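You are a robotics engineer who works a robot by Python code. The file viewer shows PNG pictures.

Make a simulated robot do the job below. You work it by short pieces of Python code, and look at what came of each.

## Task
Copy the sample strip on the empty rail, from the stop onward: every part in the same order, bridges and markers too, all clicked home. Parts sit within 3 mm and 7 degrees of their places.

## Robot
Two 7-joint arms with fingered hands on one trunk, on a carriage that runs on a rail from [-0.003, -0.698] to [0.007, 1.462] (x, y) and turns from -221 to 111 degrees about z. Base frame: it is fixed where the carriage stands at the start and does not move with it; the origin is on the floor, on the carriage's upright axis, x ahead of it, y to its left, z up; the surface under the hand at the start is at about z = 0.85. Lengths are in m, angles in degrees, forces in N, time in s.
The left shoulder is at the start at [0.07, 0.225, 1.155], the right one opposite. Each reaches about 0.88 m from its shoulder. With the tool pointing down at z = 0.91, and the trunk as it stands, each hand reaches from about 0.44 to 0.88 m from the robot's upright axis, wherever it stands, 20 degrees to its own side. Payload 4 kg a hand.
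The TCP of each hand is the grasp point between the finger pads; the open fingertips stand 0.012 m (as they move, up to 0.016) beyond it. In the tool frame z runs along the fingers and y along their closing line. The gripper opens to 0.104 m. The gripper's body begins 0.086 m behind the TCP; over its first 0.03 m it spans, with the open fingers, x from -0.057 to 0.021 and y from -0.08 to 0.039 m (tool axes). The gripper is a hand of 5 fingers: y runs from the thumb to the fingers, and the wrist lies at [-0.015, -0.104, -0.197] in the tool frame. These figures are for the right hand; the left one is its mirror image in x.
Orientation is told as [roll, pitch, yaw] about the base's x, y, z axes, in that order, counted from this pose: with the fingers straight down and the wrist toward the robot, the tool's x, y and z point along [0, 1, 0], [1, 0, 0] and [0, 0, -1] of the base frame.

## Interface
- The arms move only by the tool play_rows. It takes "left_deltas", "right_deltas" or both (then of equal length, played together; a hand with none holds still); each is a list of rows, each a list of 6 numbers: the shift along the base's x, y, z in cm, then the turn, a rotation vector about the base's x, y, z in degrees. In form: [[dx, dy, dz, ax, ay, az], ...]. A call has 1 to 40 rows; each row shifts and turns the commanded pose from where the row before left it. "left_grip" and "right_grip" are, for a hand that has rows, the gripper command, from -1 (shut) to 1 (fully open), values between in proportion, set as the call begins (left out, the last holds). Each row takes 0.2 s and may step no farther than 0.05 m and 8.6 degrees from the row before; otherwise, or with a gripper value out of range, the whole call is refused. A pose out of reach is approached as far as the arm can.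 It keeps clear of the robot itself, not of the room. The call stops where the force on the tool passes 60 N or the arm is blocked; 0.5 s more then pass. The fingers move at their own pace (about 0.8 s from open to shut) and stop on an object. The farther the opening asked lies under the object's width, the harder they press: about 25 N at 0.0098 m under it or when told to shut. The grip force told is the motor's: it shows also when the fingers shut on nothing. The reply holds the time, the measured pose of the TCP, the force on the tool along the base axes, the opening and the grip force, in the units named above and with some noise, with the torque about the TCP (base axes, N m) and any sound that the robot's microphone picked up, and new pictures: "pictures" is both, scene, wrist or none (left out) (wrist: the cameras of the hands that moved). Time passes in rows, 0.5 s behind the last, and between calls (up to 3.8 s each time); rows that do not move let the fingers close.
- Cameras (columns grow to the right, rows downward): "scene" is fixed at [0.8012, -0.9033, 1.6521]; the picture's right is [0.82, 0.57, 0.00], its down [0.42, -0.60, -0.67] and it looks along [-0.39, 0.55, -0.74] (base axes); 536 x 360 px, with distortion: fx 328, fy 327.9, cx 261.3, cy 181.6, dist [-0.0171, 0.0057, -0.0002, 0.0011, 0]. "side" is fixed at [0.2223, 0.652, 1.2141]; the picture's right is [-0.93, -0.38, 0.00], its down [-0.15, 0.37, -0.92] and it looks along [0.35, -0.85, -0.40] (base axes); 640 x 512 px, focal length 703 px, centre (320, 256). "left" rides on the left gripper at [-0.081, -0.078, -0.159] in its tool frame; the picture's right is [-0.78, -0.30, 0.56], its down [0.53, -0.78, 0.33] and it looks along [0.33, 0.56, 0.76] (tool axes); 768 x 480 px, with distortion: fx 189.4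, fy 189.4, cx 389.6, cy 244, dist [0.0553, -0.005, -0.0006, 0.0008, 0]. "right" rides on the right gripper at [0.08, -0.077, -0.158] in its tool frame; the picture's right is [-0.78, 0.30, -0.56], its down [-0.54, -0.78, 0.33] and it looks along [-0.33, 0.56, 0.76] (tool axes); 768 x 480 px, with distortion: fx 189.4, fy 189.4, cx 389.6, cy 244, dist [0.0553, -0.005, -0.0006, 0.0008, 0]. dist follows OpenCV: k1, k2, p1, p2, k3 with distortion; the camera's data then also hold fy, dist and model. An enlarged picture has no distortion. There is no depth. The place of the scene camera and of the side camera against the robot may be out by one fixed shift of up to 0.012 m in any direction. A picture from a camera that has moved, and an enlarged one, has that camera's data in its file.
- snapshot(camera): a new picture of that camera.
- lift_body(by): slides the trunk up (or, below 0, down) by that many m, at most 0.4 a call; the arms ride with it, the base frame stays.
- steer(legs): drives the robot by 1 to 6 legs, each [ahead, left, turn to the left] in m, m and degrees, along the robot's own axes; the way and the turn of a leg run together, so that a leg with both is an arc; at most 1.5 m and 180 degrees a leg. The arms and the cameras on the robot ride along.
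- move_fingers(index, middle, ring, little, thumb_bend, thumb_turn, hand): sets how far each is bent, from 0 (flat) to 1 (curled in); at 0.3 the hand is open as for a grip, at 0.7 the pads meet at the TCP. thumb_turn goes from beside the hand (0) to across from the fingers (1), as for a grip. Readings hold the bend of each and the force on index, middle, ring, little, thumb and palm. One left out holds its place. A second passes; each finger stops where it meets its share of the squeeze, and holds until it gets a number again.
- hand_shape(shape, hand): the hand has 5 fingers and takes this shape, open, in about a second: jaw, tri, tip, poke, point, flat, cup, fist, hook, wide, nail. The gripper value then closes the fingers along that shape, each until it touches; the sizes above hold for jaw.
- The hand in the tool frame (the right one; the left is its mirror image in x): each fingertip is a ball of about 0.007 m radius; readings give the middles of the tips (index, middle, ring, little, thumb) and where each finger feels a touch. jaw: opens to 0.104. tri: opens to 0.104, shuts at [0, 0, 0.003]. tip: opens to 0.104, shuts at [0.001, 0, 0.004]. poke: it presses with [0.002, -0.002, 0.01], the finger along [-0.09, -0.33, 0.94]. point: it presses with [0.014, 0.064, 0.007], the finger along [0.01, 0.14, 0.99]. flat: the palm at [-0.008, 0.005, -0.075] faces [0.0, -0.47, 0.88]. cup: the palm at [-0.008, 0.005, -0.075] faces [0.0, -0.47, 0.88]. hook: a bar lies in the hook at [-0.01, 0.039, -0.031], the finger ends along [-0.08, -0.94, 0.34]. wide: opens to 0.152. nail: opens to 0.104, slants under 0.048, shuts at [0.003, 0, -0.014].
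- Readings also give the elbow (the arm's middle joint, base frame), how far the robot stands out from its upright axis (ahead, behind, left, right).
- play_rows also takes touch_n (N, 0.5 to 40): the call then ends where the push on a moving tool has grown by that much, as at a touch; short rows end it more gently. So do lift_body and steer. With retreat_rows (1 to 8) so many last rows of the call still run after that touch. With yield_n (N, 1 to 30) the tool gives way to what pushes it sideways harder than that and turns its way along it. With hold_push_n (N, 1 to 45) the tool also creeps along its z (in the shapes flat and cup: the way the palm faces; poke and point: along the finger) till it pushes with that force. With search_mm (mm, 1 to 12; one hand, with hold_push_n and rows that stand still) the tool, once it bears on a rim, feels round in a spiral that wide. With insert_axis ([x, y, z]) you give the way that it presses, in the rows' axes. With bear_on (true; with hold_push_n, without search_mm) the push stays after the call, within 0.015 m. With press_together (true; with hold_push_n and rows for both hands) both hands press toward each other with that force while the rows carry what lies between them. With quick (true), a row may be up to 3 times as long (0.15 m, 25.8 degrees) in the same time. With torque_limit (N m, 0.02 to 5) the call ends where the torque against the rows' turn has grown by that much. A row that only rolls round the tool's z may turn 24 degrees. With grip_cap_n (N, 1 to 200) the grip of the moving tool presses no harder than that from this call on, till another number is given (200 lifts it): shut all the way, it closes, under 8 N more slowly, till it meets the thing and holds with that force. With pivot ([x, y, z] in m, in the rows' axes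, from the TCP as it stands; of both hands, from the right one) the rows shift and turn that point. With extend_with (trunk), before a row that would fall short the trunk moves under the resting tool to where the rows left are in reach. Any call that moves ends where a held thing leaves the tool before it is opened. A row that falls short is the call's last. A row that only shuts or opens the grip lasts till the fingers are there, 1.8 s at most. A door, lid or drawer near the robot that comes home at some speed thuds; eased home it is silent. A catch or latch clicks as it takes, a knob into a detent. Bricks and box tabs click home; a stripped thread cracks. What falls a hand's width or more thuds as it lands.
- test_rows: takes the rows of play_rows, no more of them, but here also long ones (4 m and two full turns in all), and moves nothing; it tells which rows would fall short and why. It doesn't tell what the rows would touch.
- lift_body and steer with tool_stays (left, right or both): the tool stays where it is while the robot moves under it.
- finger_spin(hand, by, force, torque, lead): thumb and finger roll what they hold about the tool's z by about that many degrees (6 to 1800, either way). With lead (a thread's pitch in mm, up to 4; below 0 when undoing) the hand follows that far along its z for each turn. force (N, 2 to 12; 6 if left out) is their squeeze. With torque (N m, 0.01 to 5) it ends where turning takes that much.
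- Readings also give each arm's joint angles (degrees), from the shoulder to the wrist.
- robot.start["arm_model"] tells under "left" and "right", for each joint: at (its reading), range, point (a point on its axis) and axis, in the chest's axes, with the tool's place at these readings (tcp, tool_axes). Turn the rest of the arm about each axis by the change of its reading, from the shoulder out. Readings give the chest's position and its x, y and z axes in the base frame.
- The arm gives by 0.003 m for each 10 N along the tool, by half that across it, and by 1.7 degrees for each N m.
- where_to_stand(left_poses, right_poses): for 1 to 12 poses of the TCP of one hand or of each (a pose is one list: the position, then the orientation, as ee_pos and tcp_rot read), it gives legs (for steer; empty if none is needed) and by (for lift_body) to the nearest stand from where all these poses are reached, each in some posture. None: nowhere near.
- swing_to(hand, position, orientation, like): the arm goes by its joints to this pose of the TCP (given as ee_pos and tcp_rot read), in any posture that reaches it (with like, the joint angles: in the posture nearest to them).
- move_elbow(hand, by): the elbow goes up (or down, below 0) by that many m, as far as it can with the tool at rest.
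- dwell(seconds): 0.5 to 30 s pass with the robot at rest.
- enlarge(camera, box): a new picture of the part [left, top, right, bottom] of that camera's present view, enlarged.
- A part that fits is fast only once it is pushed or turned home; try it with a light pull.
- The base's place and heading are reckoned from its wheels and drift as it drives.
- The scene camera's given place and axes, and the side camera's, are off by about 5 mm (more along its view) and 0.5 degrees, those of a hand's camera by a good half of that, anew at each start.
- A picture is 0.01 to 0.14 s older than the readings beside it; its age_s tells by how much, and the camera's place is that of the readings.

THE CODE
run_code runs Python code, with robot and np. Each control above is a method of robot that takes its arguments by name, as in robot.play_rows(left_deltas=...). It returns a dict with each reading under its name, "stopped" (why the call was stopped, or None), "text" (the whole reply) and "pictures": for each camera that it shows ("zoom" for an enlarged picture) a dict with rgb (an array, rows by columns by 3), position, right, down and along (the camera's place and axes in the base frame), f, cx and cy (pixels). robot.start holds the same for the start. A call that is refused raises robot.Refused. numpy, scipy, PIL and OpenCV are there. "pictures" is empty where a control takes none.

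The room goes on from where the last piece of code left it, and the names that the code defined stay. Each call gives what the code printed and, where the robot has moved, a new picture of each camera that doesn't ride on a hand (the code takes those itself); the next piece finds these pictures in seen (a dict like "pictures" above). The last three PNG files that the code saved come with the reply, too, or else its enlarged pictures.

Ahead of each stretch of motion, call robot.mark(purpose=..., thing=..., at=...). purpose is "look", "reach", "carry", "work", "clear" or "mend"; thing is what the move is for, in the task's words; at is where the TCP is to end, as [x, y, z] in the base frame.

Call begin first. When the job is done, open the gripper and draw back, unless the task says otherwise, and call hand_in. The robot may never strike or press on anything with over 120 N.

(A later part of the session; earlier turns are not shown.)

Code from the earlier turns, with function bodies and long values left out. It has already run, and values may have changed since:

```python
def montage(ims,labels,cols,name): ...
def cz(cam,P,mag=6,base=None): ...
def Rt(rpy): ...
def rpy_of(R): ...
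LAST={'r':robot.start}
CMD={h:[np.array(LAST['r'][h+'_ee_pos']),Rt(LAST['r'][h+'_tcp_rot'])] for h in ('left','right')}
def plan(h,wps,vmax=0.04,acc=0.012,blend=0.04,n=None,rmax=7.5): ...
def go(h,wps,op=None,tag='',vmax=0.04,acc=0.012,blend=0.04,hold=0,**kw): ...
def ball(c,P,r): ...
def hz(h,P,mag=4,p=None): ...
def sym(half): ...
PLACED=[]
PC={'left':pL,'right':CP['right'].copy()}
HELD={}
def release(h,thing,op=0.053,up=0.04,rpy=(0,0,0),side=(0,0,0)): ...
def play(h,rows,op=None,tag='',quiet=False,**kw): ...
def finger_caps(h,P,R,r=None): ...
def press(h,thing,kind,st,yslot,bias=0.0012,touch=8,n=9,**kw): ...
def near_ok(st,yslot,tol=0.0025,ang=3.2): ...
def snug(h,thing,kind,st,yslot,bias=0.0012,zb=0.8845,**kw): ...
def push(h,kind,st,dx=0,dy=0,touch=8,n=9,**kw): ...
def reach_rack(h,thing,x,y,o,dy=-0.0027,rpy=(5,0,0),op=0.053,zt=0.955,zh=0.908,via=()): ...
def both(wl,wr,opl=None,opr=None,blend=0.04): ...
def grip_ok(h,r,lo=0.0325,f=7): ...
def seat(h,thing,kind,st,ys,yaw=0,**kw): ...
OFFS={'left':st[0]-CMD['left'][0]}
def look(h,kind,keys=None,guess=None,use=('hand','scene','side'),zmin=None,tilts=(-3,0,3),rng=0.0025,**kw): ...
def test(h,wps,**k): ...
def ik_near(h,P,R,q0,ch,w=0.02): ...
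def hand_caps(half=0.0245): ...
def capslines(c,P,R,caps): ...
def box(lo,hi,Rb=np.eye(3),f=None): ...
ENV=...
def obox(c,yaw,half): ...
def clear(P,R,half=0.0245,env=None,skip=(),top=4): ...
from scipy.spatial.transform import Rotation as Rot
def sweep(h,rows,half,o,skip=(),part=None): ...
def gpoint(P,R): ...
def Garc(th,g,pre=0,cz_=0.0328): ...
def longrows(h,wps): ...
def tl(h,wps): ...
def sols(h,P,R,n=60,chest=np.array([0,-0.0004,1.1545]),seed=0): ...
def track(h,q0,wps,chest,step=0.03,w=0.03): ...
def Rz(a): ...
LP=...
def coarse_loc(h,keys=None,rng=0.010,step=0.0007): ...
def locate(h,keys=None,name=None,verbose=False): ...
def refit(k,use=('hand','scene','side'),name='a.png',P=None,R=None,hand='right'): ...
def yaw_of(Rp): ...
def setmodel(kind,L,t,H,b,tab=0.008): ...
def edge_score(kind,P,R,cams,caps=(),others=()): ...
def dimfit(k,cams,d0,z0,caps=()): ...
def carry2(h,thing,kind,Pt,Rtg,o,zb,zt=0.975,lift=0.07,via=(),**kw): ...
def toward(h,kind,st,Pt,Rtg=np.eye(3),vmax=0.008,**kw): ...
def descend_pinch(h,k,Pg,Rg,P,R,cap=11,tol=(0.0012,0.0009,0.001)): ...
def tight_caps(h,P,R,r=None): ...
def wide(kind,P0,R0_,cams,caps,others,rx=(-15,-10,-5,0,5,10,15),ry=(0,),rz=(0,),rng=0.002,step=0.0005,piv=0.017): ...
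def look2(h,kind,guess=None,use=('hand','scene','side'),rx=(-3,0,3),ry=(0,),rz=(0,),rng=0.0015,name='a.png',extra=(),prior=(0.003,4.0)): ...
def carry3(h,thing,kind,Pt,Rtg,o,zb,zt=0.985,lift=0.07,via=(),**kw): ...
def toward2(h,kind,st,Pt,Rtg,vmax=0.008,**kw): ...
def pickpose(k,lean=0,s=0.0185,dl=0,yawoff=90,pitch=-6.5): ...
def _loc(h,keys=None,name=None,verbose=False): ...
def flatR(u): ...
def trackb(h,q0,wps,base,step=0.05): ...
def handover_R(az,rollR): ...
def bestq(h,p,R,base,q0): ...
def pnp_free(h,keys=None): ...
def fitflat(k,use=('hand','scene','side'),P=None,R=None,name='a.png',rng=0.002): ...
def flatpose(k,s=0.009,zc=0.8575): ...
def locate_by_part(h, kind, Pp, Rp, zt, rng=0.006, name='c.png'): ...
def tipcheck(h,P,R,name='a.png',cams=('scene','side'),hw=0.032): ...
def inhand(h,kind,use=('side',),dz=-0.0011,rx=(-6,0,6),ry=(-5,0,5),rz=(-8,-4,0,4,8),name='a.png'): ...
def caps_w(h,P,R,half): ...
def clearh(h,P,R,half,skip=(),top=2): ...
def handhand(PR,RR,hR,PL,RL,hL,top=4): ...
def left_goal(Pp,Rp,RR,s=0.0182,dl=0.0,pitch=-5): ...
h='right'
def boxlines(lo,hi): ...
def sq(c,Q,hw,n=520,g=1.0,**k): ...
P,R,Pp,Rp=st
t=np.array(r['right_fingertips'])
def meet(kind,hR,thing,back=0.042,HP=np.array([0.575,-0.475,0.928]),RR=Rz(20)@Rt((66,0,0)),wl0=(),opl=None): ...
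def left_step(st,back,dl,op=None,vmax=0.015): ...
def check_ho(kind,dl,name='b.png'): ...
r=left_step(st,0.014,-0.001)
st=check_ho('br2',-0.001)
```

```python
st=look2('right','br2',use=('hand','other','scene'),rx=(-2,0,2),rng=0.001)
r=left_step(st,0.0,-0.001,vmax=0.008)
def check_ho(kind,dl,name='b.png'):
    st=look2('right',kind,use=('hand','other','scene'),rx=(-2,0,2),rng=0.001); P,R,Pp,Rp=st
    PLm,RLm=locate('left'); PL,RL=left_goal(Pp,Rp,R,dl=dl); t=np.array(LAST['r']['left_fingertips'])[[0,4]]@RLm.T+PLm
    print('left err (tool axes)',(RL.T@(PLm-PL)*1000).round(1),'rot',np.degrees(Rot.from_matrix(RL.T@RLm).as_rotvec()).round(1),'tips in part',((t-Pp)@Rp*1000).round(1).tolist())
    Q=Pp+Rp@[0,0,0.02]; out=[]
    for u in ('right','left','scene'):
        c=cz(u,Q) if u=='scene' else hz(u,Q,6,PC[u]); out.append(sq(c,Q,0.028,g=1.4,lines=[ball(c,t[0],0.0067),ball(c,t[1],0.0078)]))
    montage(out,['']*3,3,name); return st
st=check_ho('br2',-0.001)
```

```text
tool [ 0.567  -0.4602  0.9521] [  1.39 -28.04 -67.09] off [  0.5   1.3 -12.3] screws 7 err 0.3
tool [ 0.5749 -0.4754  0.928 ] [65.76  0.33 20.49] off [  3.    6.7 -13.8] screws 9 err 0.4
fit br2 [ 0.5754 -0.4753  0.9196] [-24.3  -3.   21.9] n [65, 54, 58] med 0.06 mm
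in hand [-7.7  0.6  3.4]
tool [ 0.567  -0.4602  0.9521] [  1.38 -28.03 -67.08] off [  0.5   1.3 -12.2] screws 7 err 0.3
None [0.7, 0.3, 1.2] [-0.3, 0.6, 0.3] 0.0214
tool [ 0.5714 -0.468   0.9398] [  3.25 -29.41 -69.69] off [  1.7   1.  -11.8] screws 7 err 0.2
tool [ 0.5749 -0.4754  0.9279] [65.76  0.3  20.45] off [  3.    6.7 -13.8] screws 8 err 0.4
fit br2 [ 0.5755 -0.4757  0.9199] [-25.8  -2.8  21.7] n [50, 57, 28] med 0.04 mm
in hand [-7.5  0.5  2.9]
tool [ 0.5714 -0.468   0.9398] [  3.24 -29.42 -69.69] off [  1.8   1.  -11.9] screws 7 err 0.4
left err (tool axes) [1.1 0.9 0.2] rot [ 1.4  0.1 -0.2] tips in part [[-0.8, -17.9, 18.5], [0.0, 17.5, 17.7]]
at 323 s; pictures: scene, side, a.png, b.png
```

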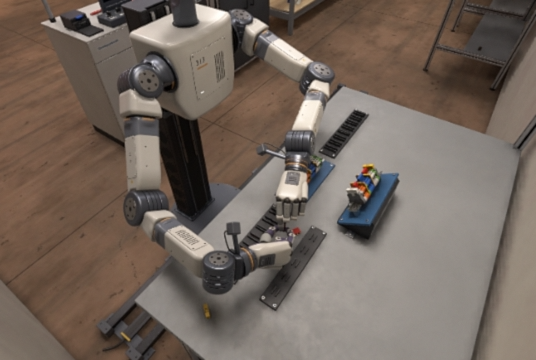

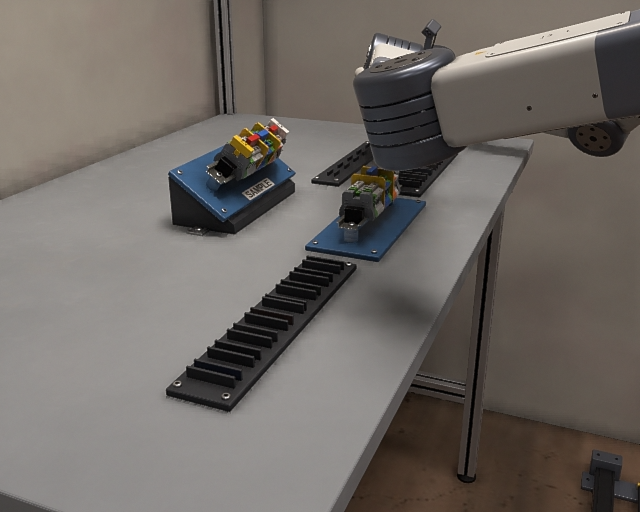

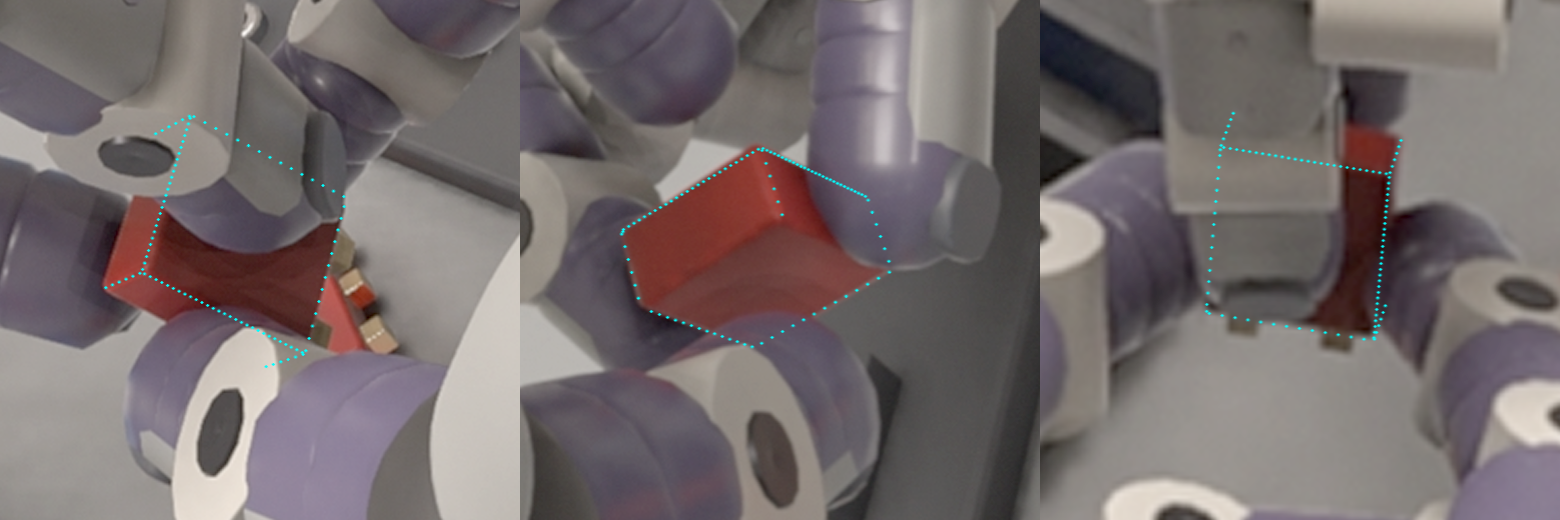

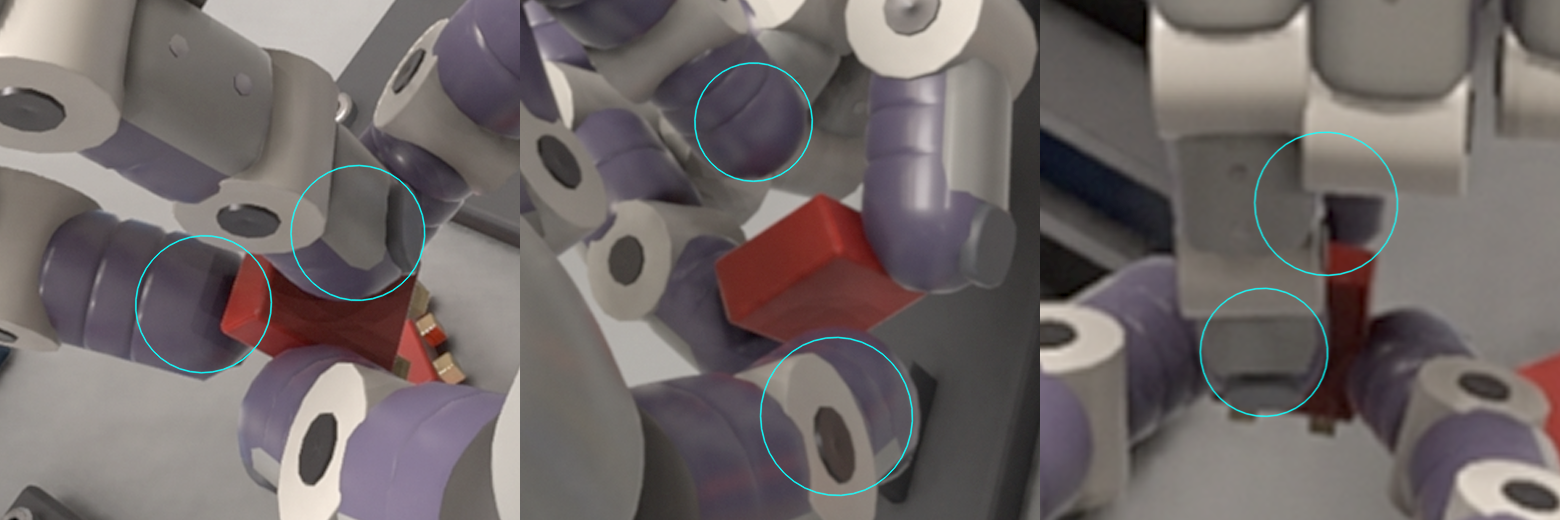

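```python
r=play('left',np.zeros((1,6)),op=0,grip_cap_n=9); print(r['left_fingertips'],r.get('left_touch')); print(r['right_finger forces'],r['right_ft_force'],r.get('right_touch'))
st=check_ho('br2',-0.001)
```

```text
t 324.7 stopped None | ee_pos=[0.5686, -0.4682, 0.9426] tcp_rot=[3.3, -29.6, -69.6] ft_force=[-0.1, 0.8, 0.6] torque=[0.01, 0.01, 0.05] opening=0.004 gripper_force=8.5 finger forces=[8.3, 0.0, 0.0, 0.1, 9.1, 0.1] joint angles=[73.4, 2.1, -84.8, 76.0, 58.9, -24.5, 12.2]
   > left joints allow a turn about the tool's z of: [0.0, -70.0]
   cmd [ 0.5697 -0.469   0.9516] [  3.2 -29.2 -69.6]
[[-0.0008, 0.0079, 0.004], [0.0077, -0.003, -0.0535], [0.0248, -0.0065, -0.0614], [0.0358, -0.0072, -0.0668], [0.0, -0.0086, 0.0039]] [[-0.0012, 0.0045, 0.0042], None, None, None, [0.0001, -0.0037, 0.0033]]
[7.4, 0.0, 0.1, 0.1, 7.4, 0.0] [-0.1, -1.5, 1.4] [[0.0005, 0.0078, 0.0038], None, None, None, [0.001, -0.0082, 0.0026]]
tool [ 0.5713 -0.468   0.9396] [  3.28 -29.38 -69.69] off [  1.6   1.  -12. ] screws 7 err 0.3
tool [ 0.5751 -0.4757  0.9283] [65.78  0.3  20.44] off [  3.3   6.4 -13.4] screws 9 err 0.4
fit br2 [ 0.5755 -0.4758  0.9206] [-26.   -1.8  21.8] n [21, 34, 40] med 0.06 mm
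in hand [-7.1  0.4  2.9]
tool [ 0.5713 -0.468   0.9396] [  3.26 -29.38 -69.68] off [  1.7   1.  -12. ] screws 7 err 0.3
left err (tool axes) [0.6 0.3 0.9] rot [1.6 1.  0.4] tips in part [[-1.2, -8.5, 17.4], [-0.2, 8.0, 16.6]]
at 325 s; pictures: scene, side, a.png, b.png
```

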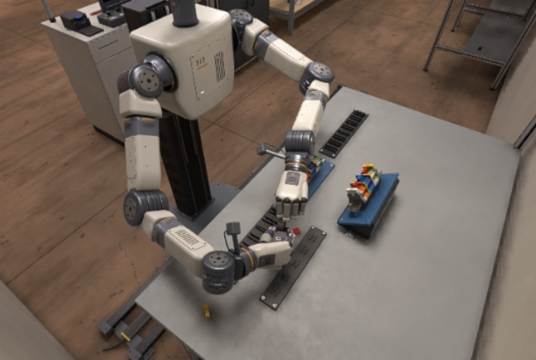

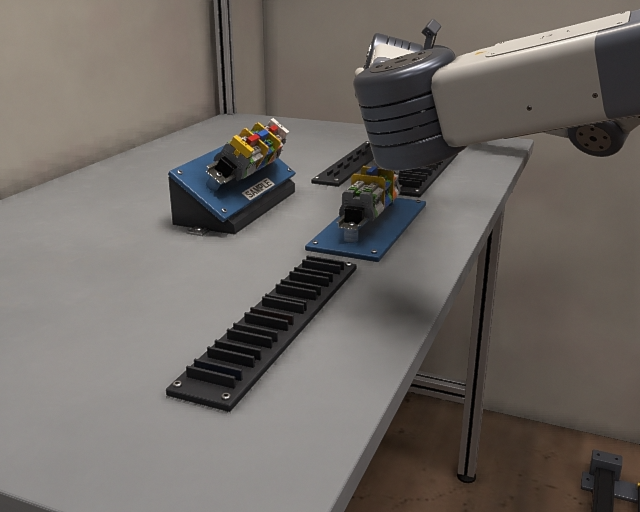

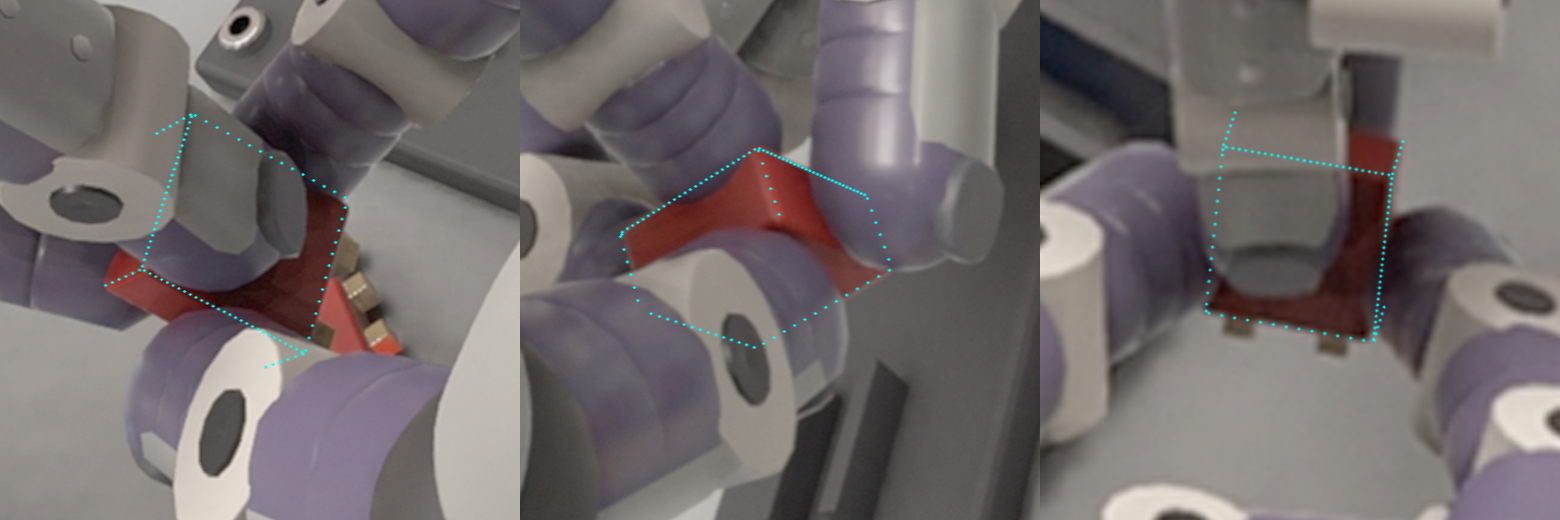

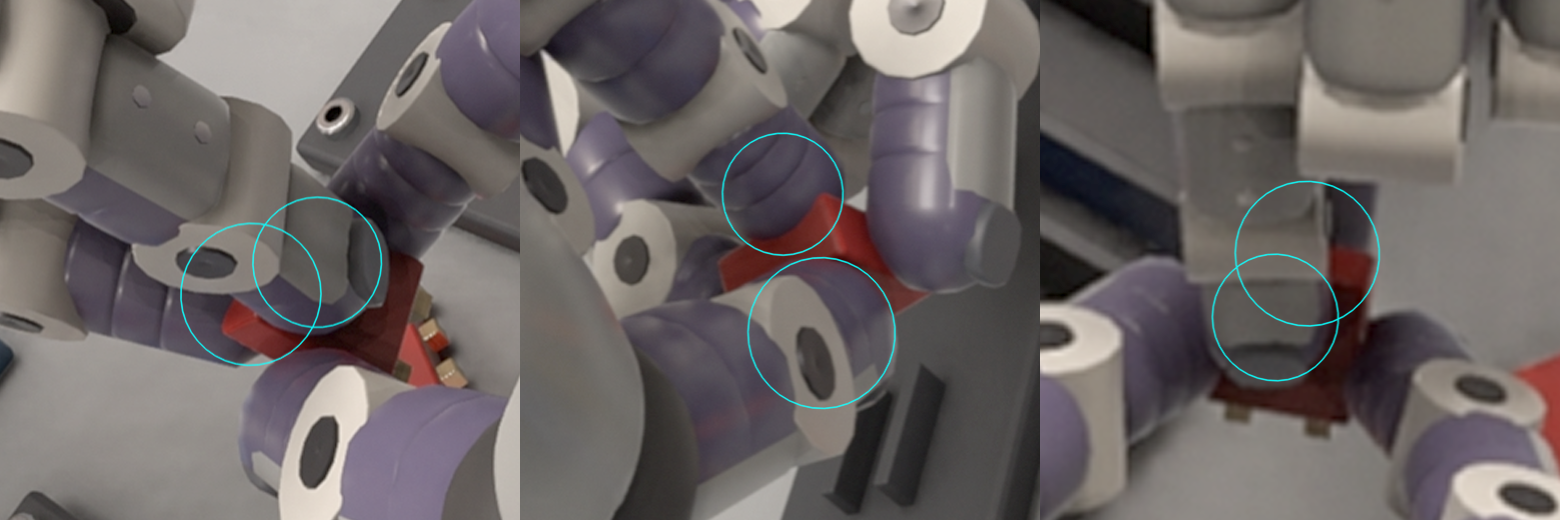

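```python
def take_over(kind,thing,Pt,zb,opr=0.036):
    P,R,Pp,Rp=st; PLm,RLm=locate('left'); HELD['left']=(RLm.T@(Pp-PLm),RLm.T@Rp)
    robot.mark(purpose='clear',thing=thing,at=P.round(4).tolist())
    r=play('right',np.zeros((1,6)),op=opr,quiet=True); print(r['left_finger forces'],r.get('left_touch'),r['right_opening'])
    return look2('left',kind,use=('hand','other','scene'),rx=(-8,-4,0,4),ry=(-4,0,4),rz=(-8,-4,0,4,8),rng=0.0015)
TR2=np.array([0.5091,-0.25275,0.9113])
st=take_over('br2','short red bridge',TR2,0.933)
a,b=HELD['left']; print(rpy_of(Rz(90)@b.T))
```

```text
tool [ 0.5713 -0.468   0.9396] [  3.27 -29.38 -69.68] off [  1.7   1.  -12. ] screws 7 err 0.4
[8.7, 0.0, 0.0, 0.0, 8.7, 0.0] [[-0.0006, 0.0038, 0.0036], None, None, None, [-0.0002, -0.0041, 0.0027]] 0.0363
tool [ 0.575  -0.4754  0.9279] [65.77  0.32 20.48] off [  3.1   6.7 -13.8] screws 9 err 0.5
tool [ 0.5713 -0.4682  0.9401] [  3.28 -29.43 -69.72] off [  1.6   0.8 -11.5] screws 7 err 0.2
fit br2 [ 0.5754 -0.4761  0.921 ] [-25.4  -2.8  18.3] n [28, 68, 45] med 0.07 mm
in hand [-0.1 -1.7 21.1]
[ 1.6108 -3.9027  3.0935]
at 326 s; pictures: scene, side, a.png
```

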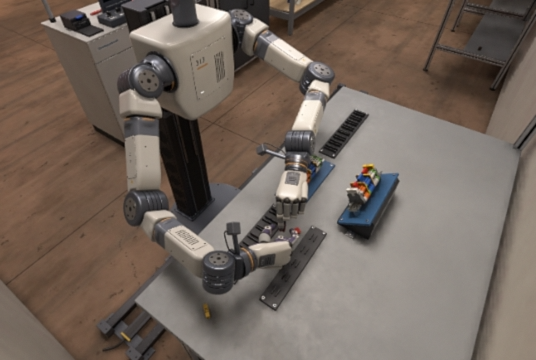

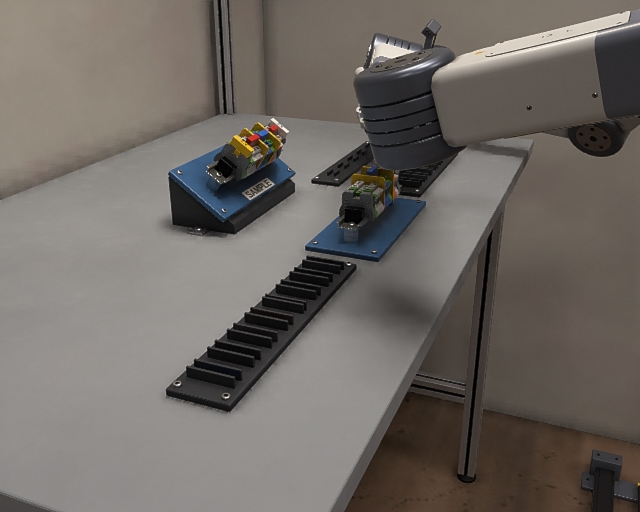

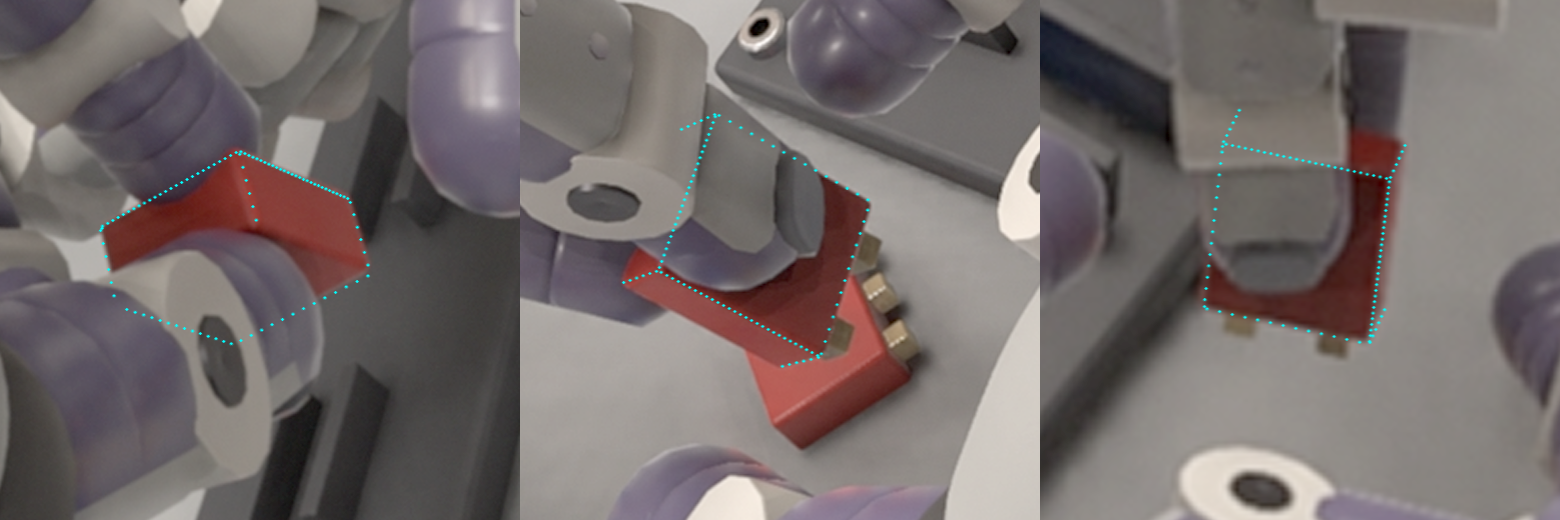

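```python
def carry_left(kind,thing,Pt,zb,**kw):
    h='left'; PLm,RLm=st[:2]; a,b=HELD[h]; Rg=Rz(90)@b.T; hov=np.r_[Pt[:2],zb]-Rg@a; o=np.array([0.001,0.001,-0.011])
    w=[(CMD[h][0]-RLm[:,2]*0.05,None),(np.r_[hov[:2]-[0,0.01],0.995]-o,Rg),(hov-o,None)]
    rows=plan(h,w,blend=0.03); t=robot.test_rows(left_deltas=np.r_[rows,[[0,0,-2.4,0,0,0]]].tolist())['text']
    PR,RR_=locate('right'); P_,R_=CMD[h]; m=[]
    for rw in rows:
        P_=P_+rw[:3]/100; R_=Rot.from_rotvec(rw[3:],degrees=True).as_matrix()@R_; m.append((handhand(PR,RR_,0.025,P_+o,R_,0.009,top=1)[0][0],clearh(h,P_+o,R_,0.009,top=1)[0][0]))
    print(len(rows),t[:60],m)
    if 'every row is in reach' not in t: print(t); return None
    robot.mark(purpose='carry',thing=thing,at=(np.array(Pt)-Rg@a).round(4).tolist())
    r=play(h,rows); print(r['left_fingertips'],r.get('left_touch'))
    if r['stopped']: return None
    return look2(h,kind,**kw)
st=carry_left('br2','short red bridge',TR2,0.934,use=('hand','scene','other','side'),rx=(-4,0,4),ry=(-4,0,4),rz=(-5,0,5))
```

```text
tool [ 0.575  -0.4754  0.928 ] [65.74  0.33 20.47] off [  3.1   6.7 -13.8] screws 9 err 0.5
16 every row is in reach
left fingertips at the last pose, as n [(16.6, 71.6), (29.4, 84.9), (50.4, 100.1), (61.8, 103.9), (73.5, 105.0), (86.6, 102.1), (101.2, 92.1), (116.9, 83.0), (133.5, 71.2), (150.1, 61.6), (166.8, 55.0), (183.9, 52.2), (197.6, 50.2), (207.6, 39.6), (207.5, 24.6), (207.7, 18.8)]
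t 330.0 stopped None | ee_pos=[0.5083, -0.2551, 0.9549] tcp_rot=[1.9, -3.9, 3.0] ft_force=[-0.4, 0.3, 0.1] torque=[-0.01, -0.01, 0.02] opening=0.004 gripper_force=9.3 finger forces=[8.7, 0.1, 0.0, 0.0, 8.7, 0.0] joint angles=[83.9, 11.7, -85.7, 108.5, 44.3, -101.2, 92.8]
   > left joints allow a turn about the tool's z of: [240.0, -90.0]
   cmd [ 0.5084 -0.2542  0.9662] [ 1.6 -3.9  3.1]
[[-0.0008, 0.0079, 0.004], [0.0086, -0.0017, -0.0591], [0.0261, -0.0049, -0.0657], [0.0364, -0.0063, -0.071], [0.0, -0.0086, 0.0039]] [[-0.0005, 0.0038, 0.0045], None, None, None, [-0.0004, -0.0035, 0.0032]]
tool [ 0.5751 -0.4752  0.928 ] [65.74  0.29 20.45] off [  3.2   6.9 -13.7] screws 10 err 0.4
tool [ 0.5079 -0.2537  0.9529] [ 1.85 -4.04  2.97] off [ -0.5   0.5 -13.3] screws 12 err 0.3
fit br2 [ 0.5076 -0.2538  0.9317] [ 0.1  1.  89.3] n [57, 49, 35, 71] med 0.06 mm
in hand [-0.8 -1.7 21.1]
at 330 s; pictures: scene, side, a.png
```

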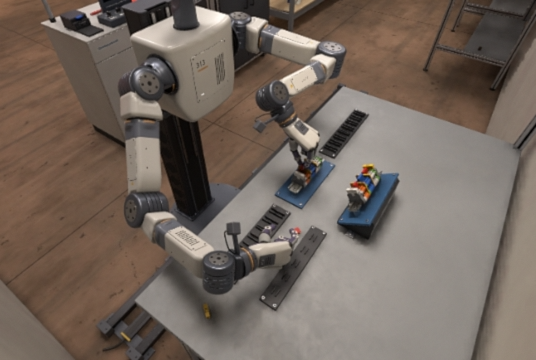

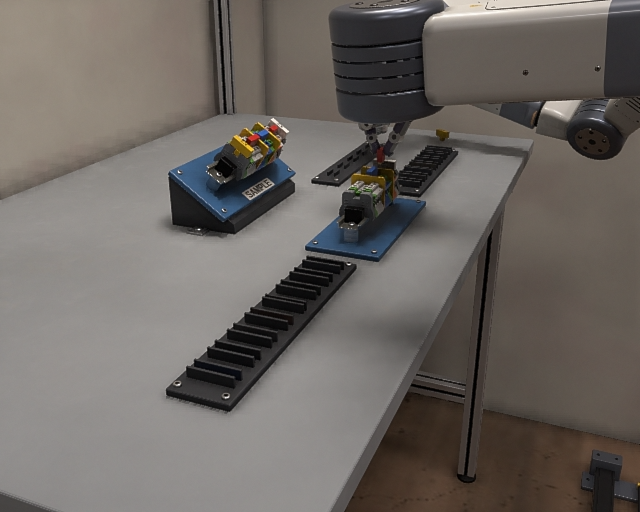

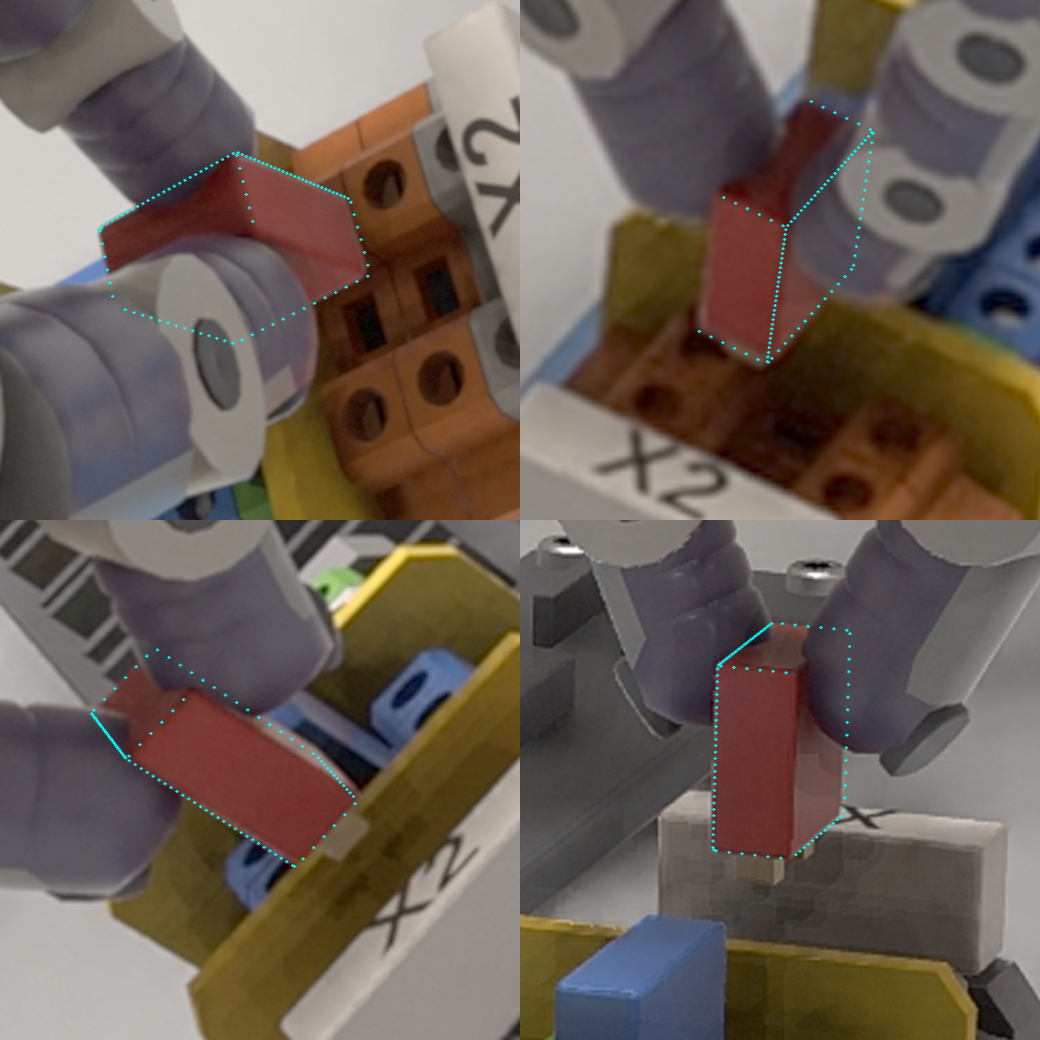

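```python
h='left'; U4=('hand','scene','other','side')
robot.mark(purpose='work',thing='short red bridge',at=[0.5095,-0.2526,0.9325])
st=toward2(h,'br2',st,[0.5090,-0.2531,0.9180],Rz(90),use=U4,rx=(-2,0,2),rng=0.001)
```

```text
hand to [ 2.6 -4.   3.7]
F [0.3, 0.1, 0.1] None False [82.9, 11.3, -86.9, 107.7, 42.9, -101.1, 93.2]
tool [ 0.575  -0.4753  0.928 ] [65.73  0.33 20.45] off [  3.1   6.8 -13.8] screws 10 err 0.4
tool [ 0.5096 -0.2531  0.9402] [ 2.56 -4.17  3.43] off [ -0.1   0.7 -12.3] screws 12 err 0.2
fit br2 [ 0.5098 -0.2532  0.9192] [-1.4  0.1 90.3] n [47, 63, 23, 43] med 0.08 mm
in hand [-1.1 -1.3 21. ]
at 331 s; pictures: scene, side, a.png
```

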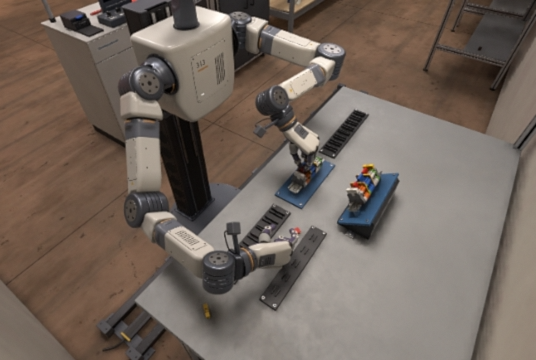

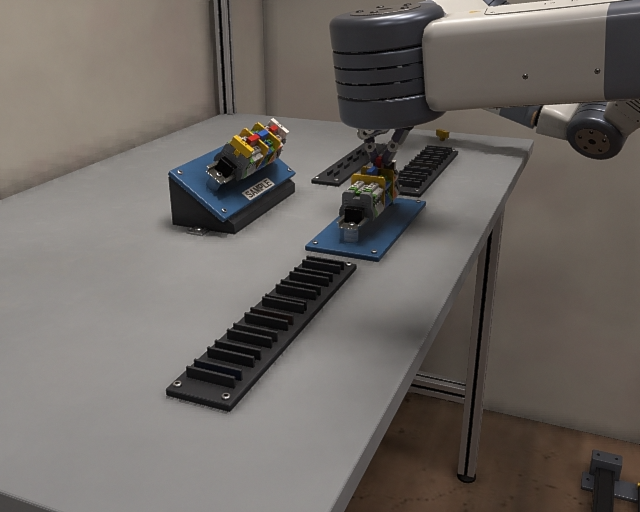

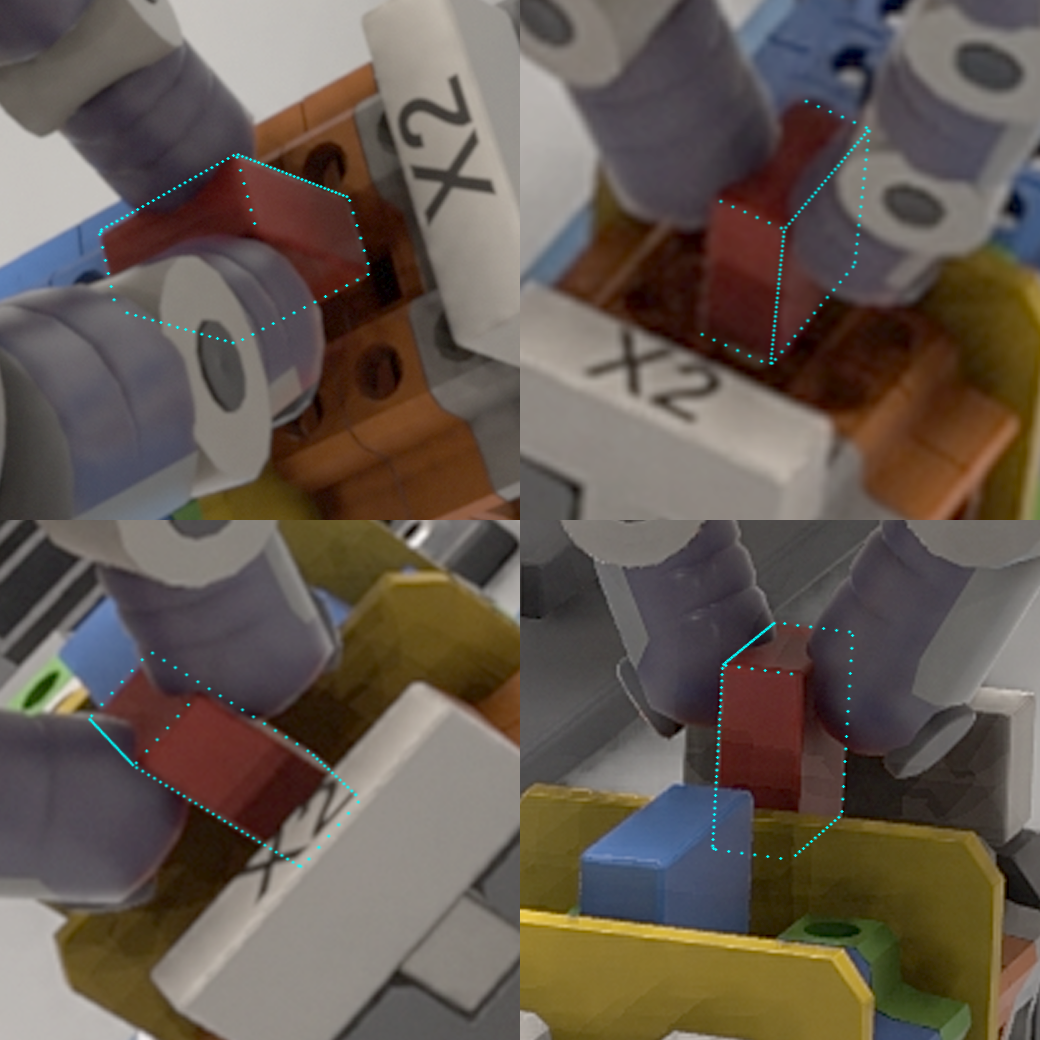

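```python
r=play(h,[[-0.05,0.04,-0.15,0,0,0],[-0.01,0,-0.24,0,0,0]],touch_n=4)
st=look2(h,'br2',use=U4,rx=(-2,0,2),rng=0.001)
```

```text
t 331.8 stopped None | ee_pos=[0.5063, -0.2547, 0.9374] tcp_rot=[2.6, -4.2, 3.4] ft_force=[-0.4, -0.4, -0.2] torque=[-0.01, 0.0, 0.03] opening=0.004 gripper_force=9.0 finger forces=[8.7, 0.0, 0.1, 0.0, 8.8, 0.0] joint angles=[82.4, 11.5, -87.3, 108.0, 42.4, -100.9, 93.4]
   > left joints allow a turn about the tool's z of: [240.0, -90.0]
   cmd [ 0.5091 -0.2535  0.9486] [ 2.6 -4.   3.7]
tool [ 0.5749 -0.4755  0.9279] [65.74  0.3  20.44] off [  3.    6.6 -13.8] screws 10 err 0.4
tool [ 0.5087 -0.2523  0.9356] [ 2.56 -4.17  3.42] off [ -0.4   1.1 -13. ] screws 12 err 0.3
fit br2 [ 0.5088 -0.2523  0.9144] [-0.8 -0.4 90.9] n [57, 42, 20, 28] med 0.06 mm
in hand [-1.  -1.5 21.2]
at 332 s; pictures: scene, side, a.png
```

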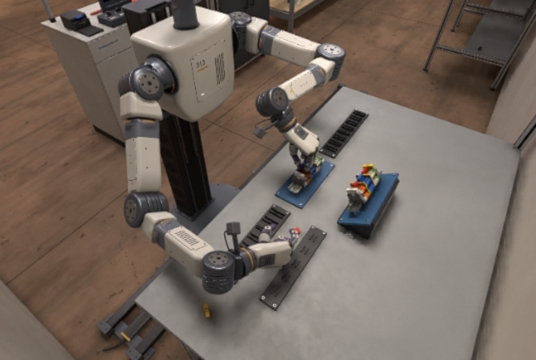

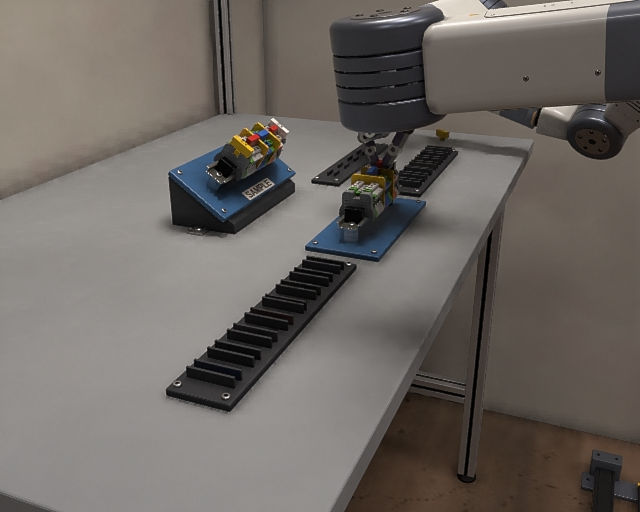

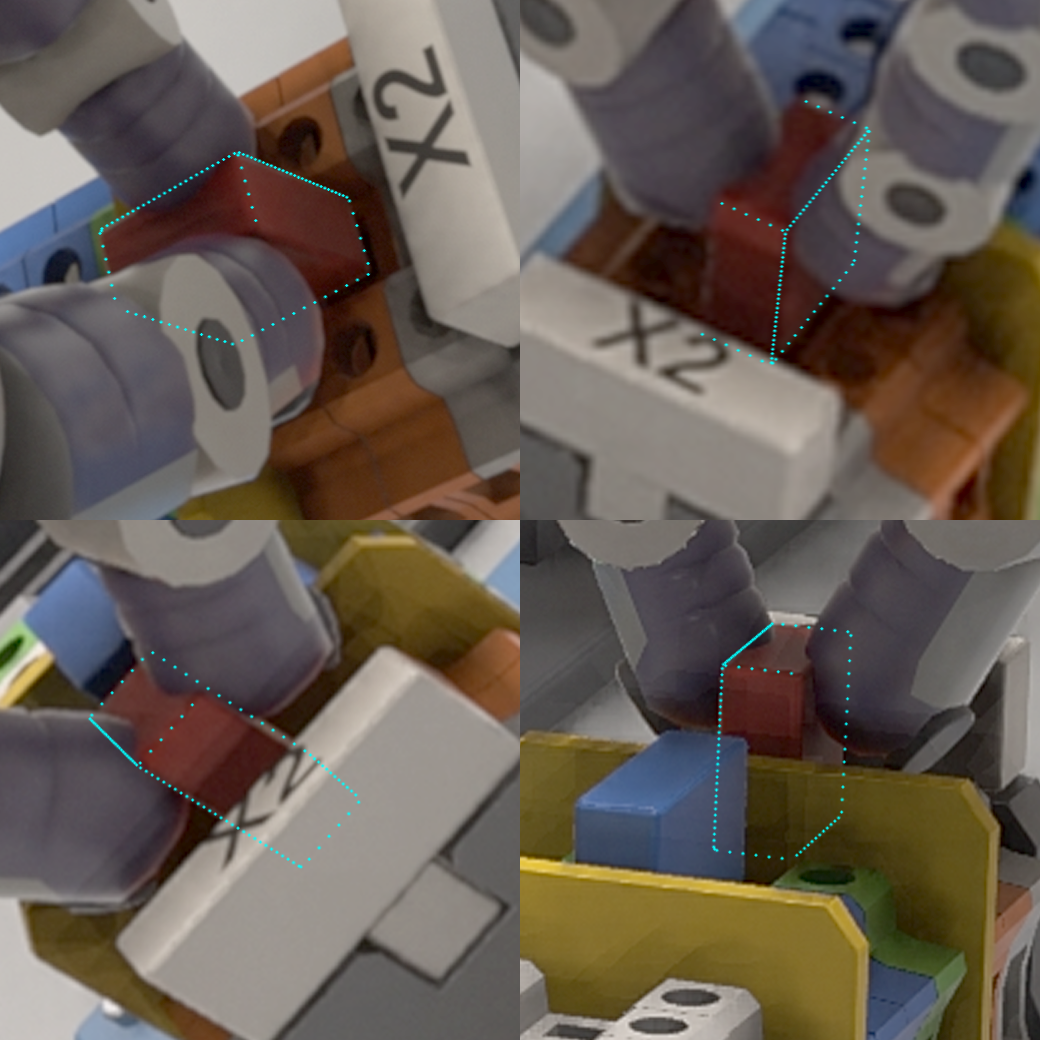

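```python
r=play(h,[[0.025,-0.04,-0.03,0,0,0]]+[[0,0,-0.14,0,0,0]]*8,touch_n=8); print(r.get('left_touch'))
st=look2(h,'br2',use=U4,rx=(-2,0,2),rng=0.0015)
```

```text
t 334.0 stopped stopped in row 9 (left hand): the force on the tool changed by as much as was asked; the commanded pose now lies on the row's line, as far along as the tool got | ee_pos=[0.5084, -0.2561, 0.9342] tcp_rot=[2.5, -4.2, 3.5] ft_force=[2.1, -1.1, 1.1] torque=[0.02, 0.01, 0.01] opening=0.0046 gripper_force=9.7 finger forces=[9.2, 0.1, 0.0, 0.1, 8.3, 0.0] joint angles=[82.0, 11.4, -87.4, 107.7, 41.9, -100.8, 93.4]
   > left joints allow a turn about the tool's z of: [240.0, -90.0]
   > heard: snap
   > stopped in row 9 (left hand): the force on the tool changed by as much as was asked; the commanded pose now lies on the row's line, as far along as the tool got
   cmd [ 0.5094 -0.2539  0.9454] [ 2.6 -4.   3.7]
[[-0.0012, 0.0034, 0.0031], None, None, None, [-0.0001, -0.0042, 0.0033]]
tool [ 0.5748 -0.4754  0.9278] [65.76  0.32 20.46] off [  3.    6.7 -13.9] screws 10 err 0.4
tool [ 0.509  -0.2533  0.9328] [ 2.52 -4.23  3.43] off [ -0.4   0.6 -12.6] screws 12 err 0.4
fit br2 [ 0.5093 -0.2528  0.9121] [-0.4 -0.4 92.3] n [43, 43, 24, 26] med 0.05 mm
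in hand [-0.5 -1.2 20.7]
at 334 s; pictures: scene, side, a.png
```

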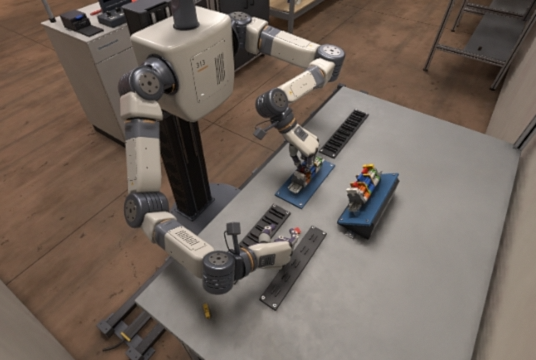

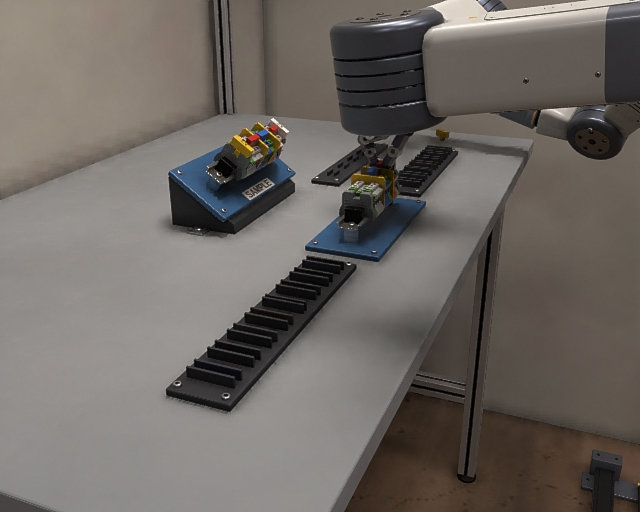

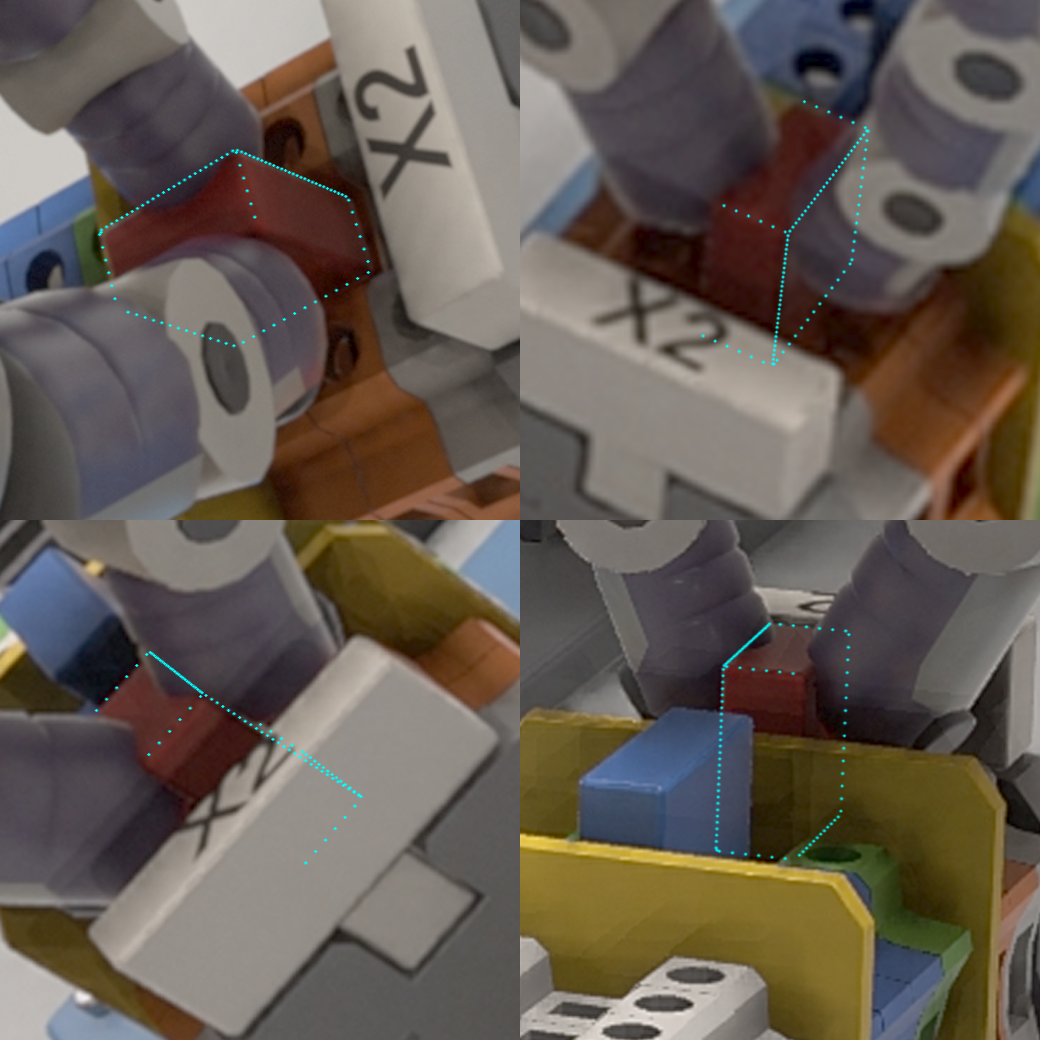

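```python
PLACED.append(('br2',st[2],st[3])); LP.pop('red2'); ENV['bred2']=obox([0.5091,-0.2528,0.923],0,[0.0038,0.0078,0.009])
r=release('left','short red bridge',op=0.020,up=0.025,rpy=(0,-6,-3)); print(r['stopped'])
h='right'; P,R=locate(h); locate('left')
Pp,Rp=fitflat('red3',use=('hand','scene'),P=P,R=R,name='b.png',rng=0.0015)
Pg,Rg=flatpose('red3',s=0.011); print(Pg,rpy_of(Rg),clearh(h,Pg,Rg,0.025,skip=('red3','table')))
oR=np.array([0.003,0.006,-0.012]); oL=OFFS['left'].copy()
PLw=np.array([0.53,-0.305,1.04]); RLw=Rt((0,-26,-60))
wl=[(PLw-oL,RLw)]; wr=[(np.array([0.583,-0.435,0.93])-oR,Rt((12,0,52))),(Pg+[0,0,0.035]-oR,Rg),(Pg+[0,0,0.02]-oR,None)]
n=max(len(plan('left',wl,blend=0.015)),len(plan('right',wr,blend=0.015))); rl_,rr_=plan('left',wl,n=n),plan('right',wr,n=n,blend=0.015)
a1,b1=CMD['left']; a2,b2=CMD['right']; m=[]
for x,y in zip(rl_,rr_):
    a1=a1+x[:3]/100; a2=a2+y[:3]/100; b1=Rot.from_rotvec(x[3:],degrees=True).as_matrix()@b1; b2=Rot.from_rotvec(y[3:],degrees=True).as_matrix()@b2
    m.append((handhand(a2+oR,b2,0.025,a1+oL,b1,0.018,top=1)[0][0],clearh('right',a2+oR,b2,0.025,top=1)[0][0],clearh('left',a1+oL,b1,0.018,top=1)[0][0]))
print(m,handhand(np.array([0.6387,-0.503,0.88]),Rt((0,0,0)),0.019,PLw,RLw,0.018,top=1),handhand(np.array([0.61,-0.46,0.89]),Rt((0,0,25)),0.019,PLw,RLw,0.018,top=1))
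if min(x[0] for x in m)>25:
    robot.mark(purpose='reach',thing='long red bridge',at=Pg.round(4).tolist())
    r=both(wl,wr,blend=0.015)
    P,R=locate(h,verbose=True); Pp,Rp=fitflat('red3',use=('hand','scene'),P=P,R=R,rng=0.001); Pg,Rg=flatpose('red3',s=0.011); print(R.T@(P-Pg)*1000,r['right_fingertips'])
```

```text
None
tool [ 0.5749 -0.4757  0.9278] [65.77  0.3  20.44] off [  3.    6.4 -13.9] screws 10 err 0.5
tool [ 0.5094 -0.2534  0.9573] [ 0.19 -5.81 -2.87] off [  0.1   0.5 -13.1] screws 13 err 0.4
fit br3 [ 0.5961 -0.4196  0.8531] [-90.4   0.3  59.6] n [125, 71] med 0.03 mm
u angle 149.6
[ 0.5869 -0.4135  0.8611] [ 0.      0.     59.6138] [(9.1, 'i3', 'tray'), (9.5, 'itip', 'tray')]
[(203.1, 43.3, 18.1), (198.1, 45.7, 20.5), (190.3, 50.3, 24.9), (181.2, 54.8, 30.9), (173.1, 55.0, 37.4), (163.8, 55.5, 44.4), (154.6, 56.4, 51.7), (142.9, 57.2, 59.3), (126.0, 57.7, 67.0), (110.5, 57.8, 74.2), (94.0, 46.4, 81.4), (88.2, 34.4, 87.2), (92.7, 23.4, 90.8), (97.5, 17.2, 92.2)] [(60.7, 'cam', 'idip')] [(73.3, 'cam', 'idip')]
t 339.3 stopped None | ee_pos=[0.5286, -0.3065, 1.0413] tcp_rot=[0.1, -25.9, -59.9] ft_force=[-0.2, 1.1, -0.5] torque=[-0.01, -0.02, 0.02] opening=0.0222 gripper_force=0.0 finger forces=[0.0, 0.0, 0.0, 0.1, 0.0, 0.0] joint angles=[87.9, 29.6, -83.9, 109.2, 60.7, -37.6, 33.2]
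   > left joints allow a turn about the tool's z of: [10.0, -150.0]
   > right joints allow a turn about the tool's z of: [100.0, -140.0]
R [0.5852, -0.4138, 0.8803] [43.0, 36.8, -28.8, 91.8, 70.6, -82.3, -30.7]
['B0', 'B2', 'B3', 'L0', 'R0', 'R1', 'T1', 'U3'] [0.1 0.1 0.1 0.1 0.2 0.1 0.1 0. ]
tool [ 0.5863 -0.4135  0.8796] [-0.15  0.18 59.67] off [  2.5   6.  -13.5] screws 8 err 0.2
fit br3 [ 0.596  -0.4199  0.8534] [-90.2   0.8  58.9] n [147, 139] med 0.04 mm
u angle 148.9
[  0.5721  -0.1068 -18.4525] [[-0.0002, 0.0251, 0.0036], [-0.0078, -0.0036, -0.0472], [-0.0247, -0.0073, -0.0551], [-0.0355, -0.0088, -0.0608], [-0.0003, -0.026, 0.003]]
at 339 s; pictures: scene, side, b.png, a.png
```

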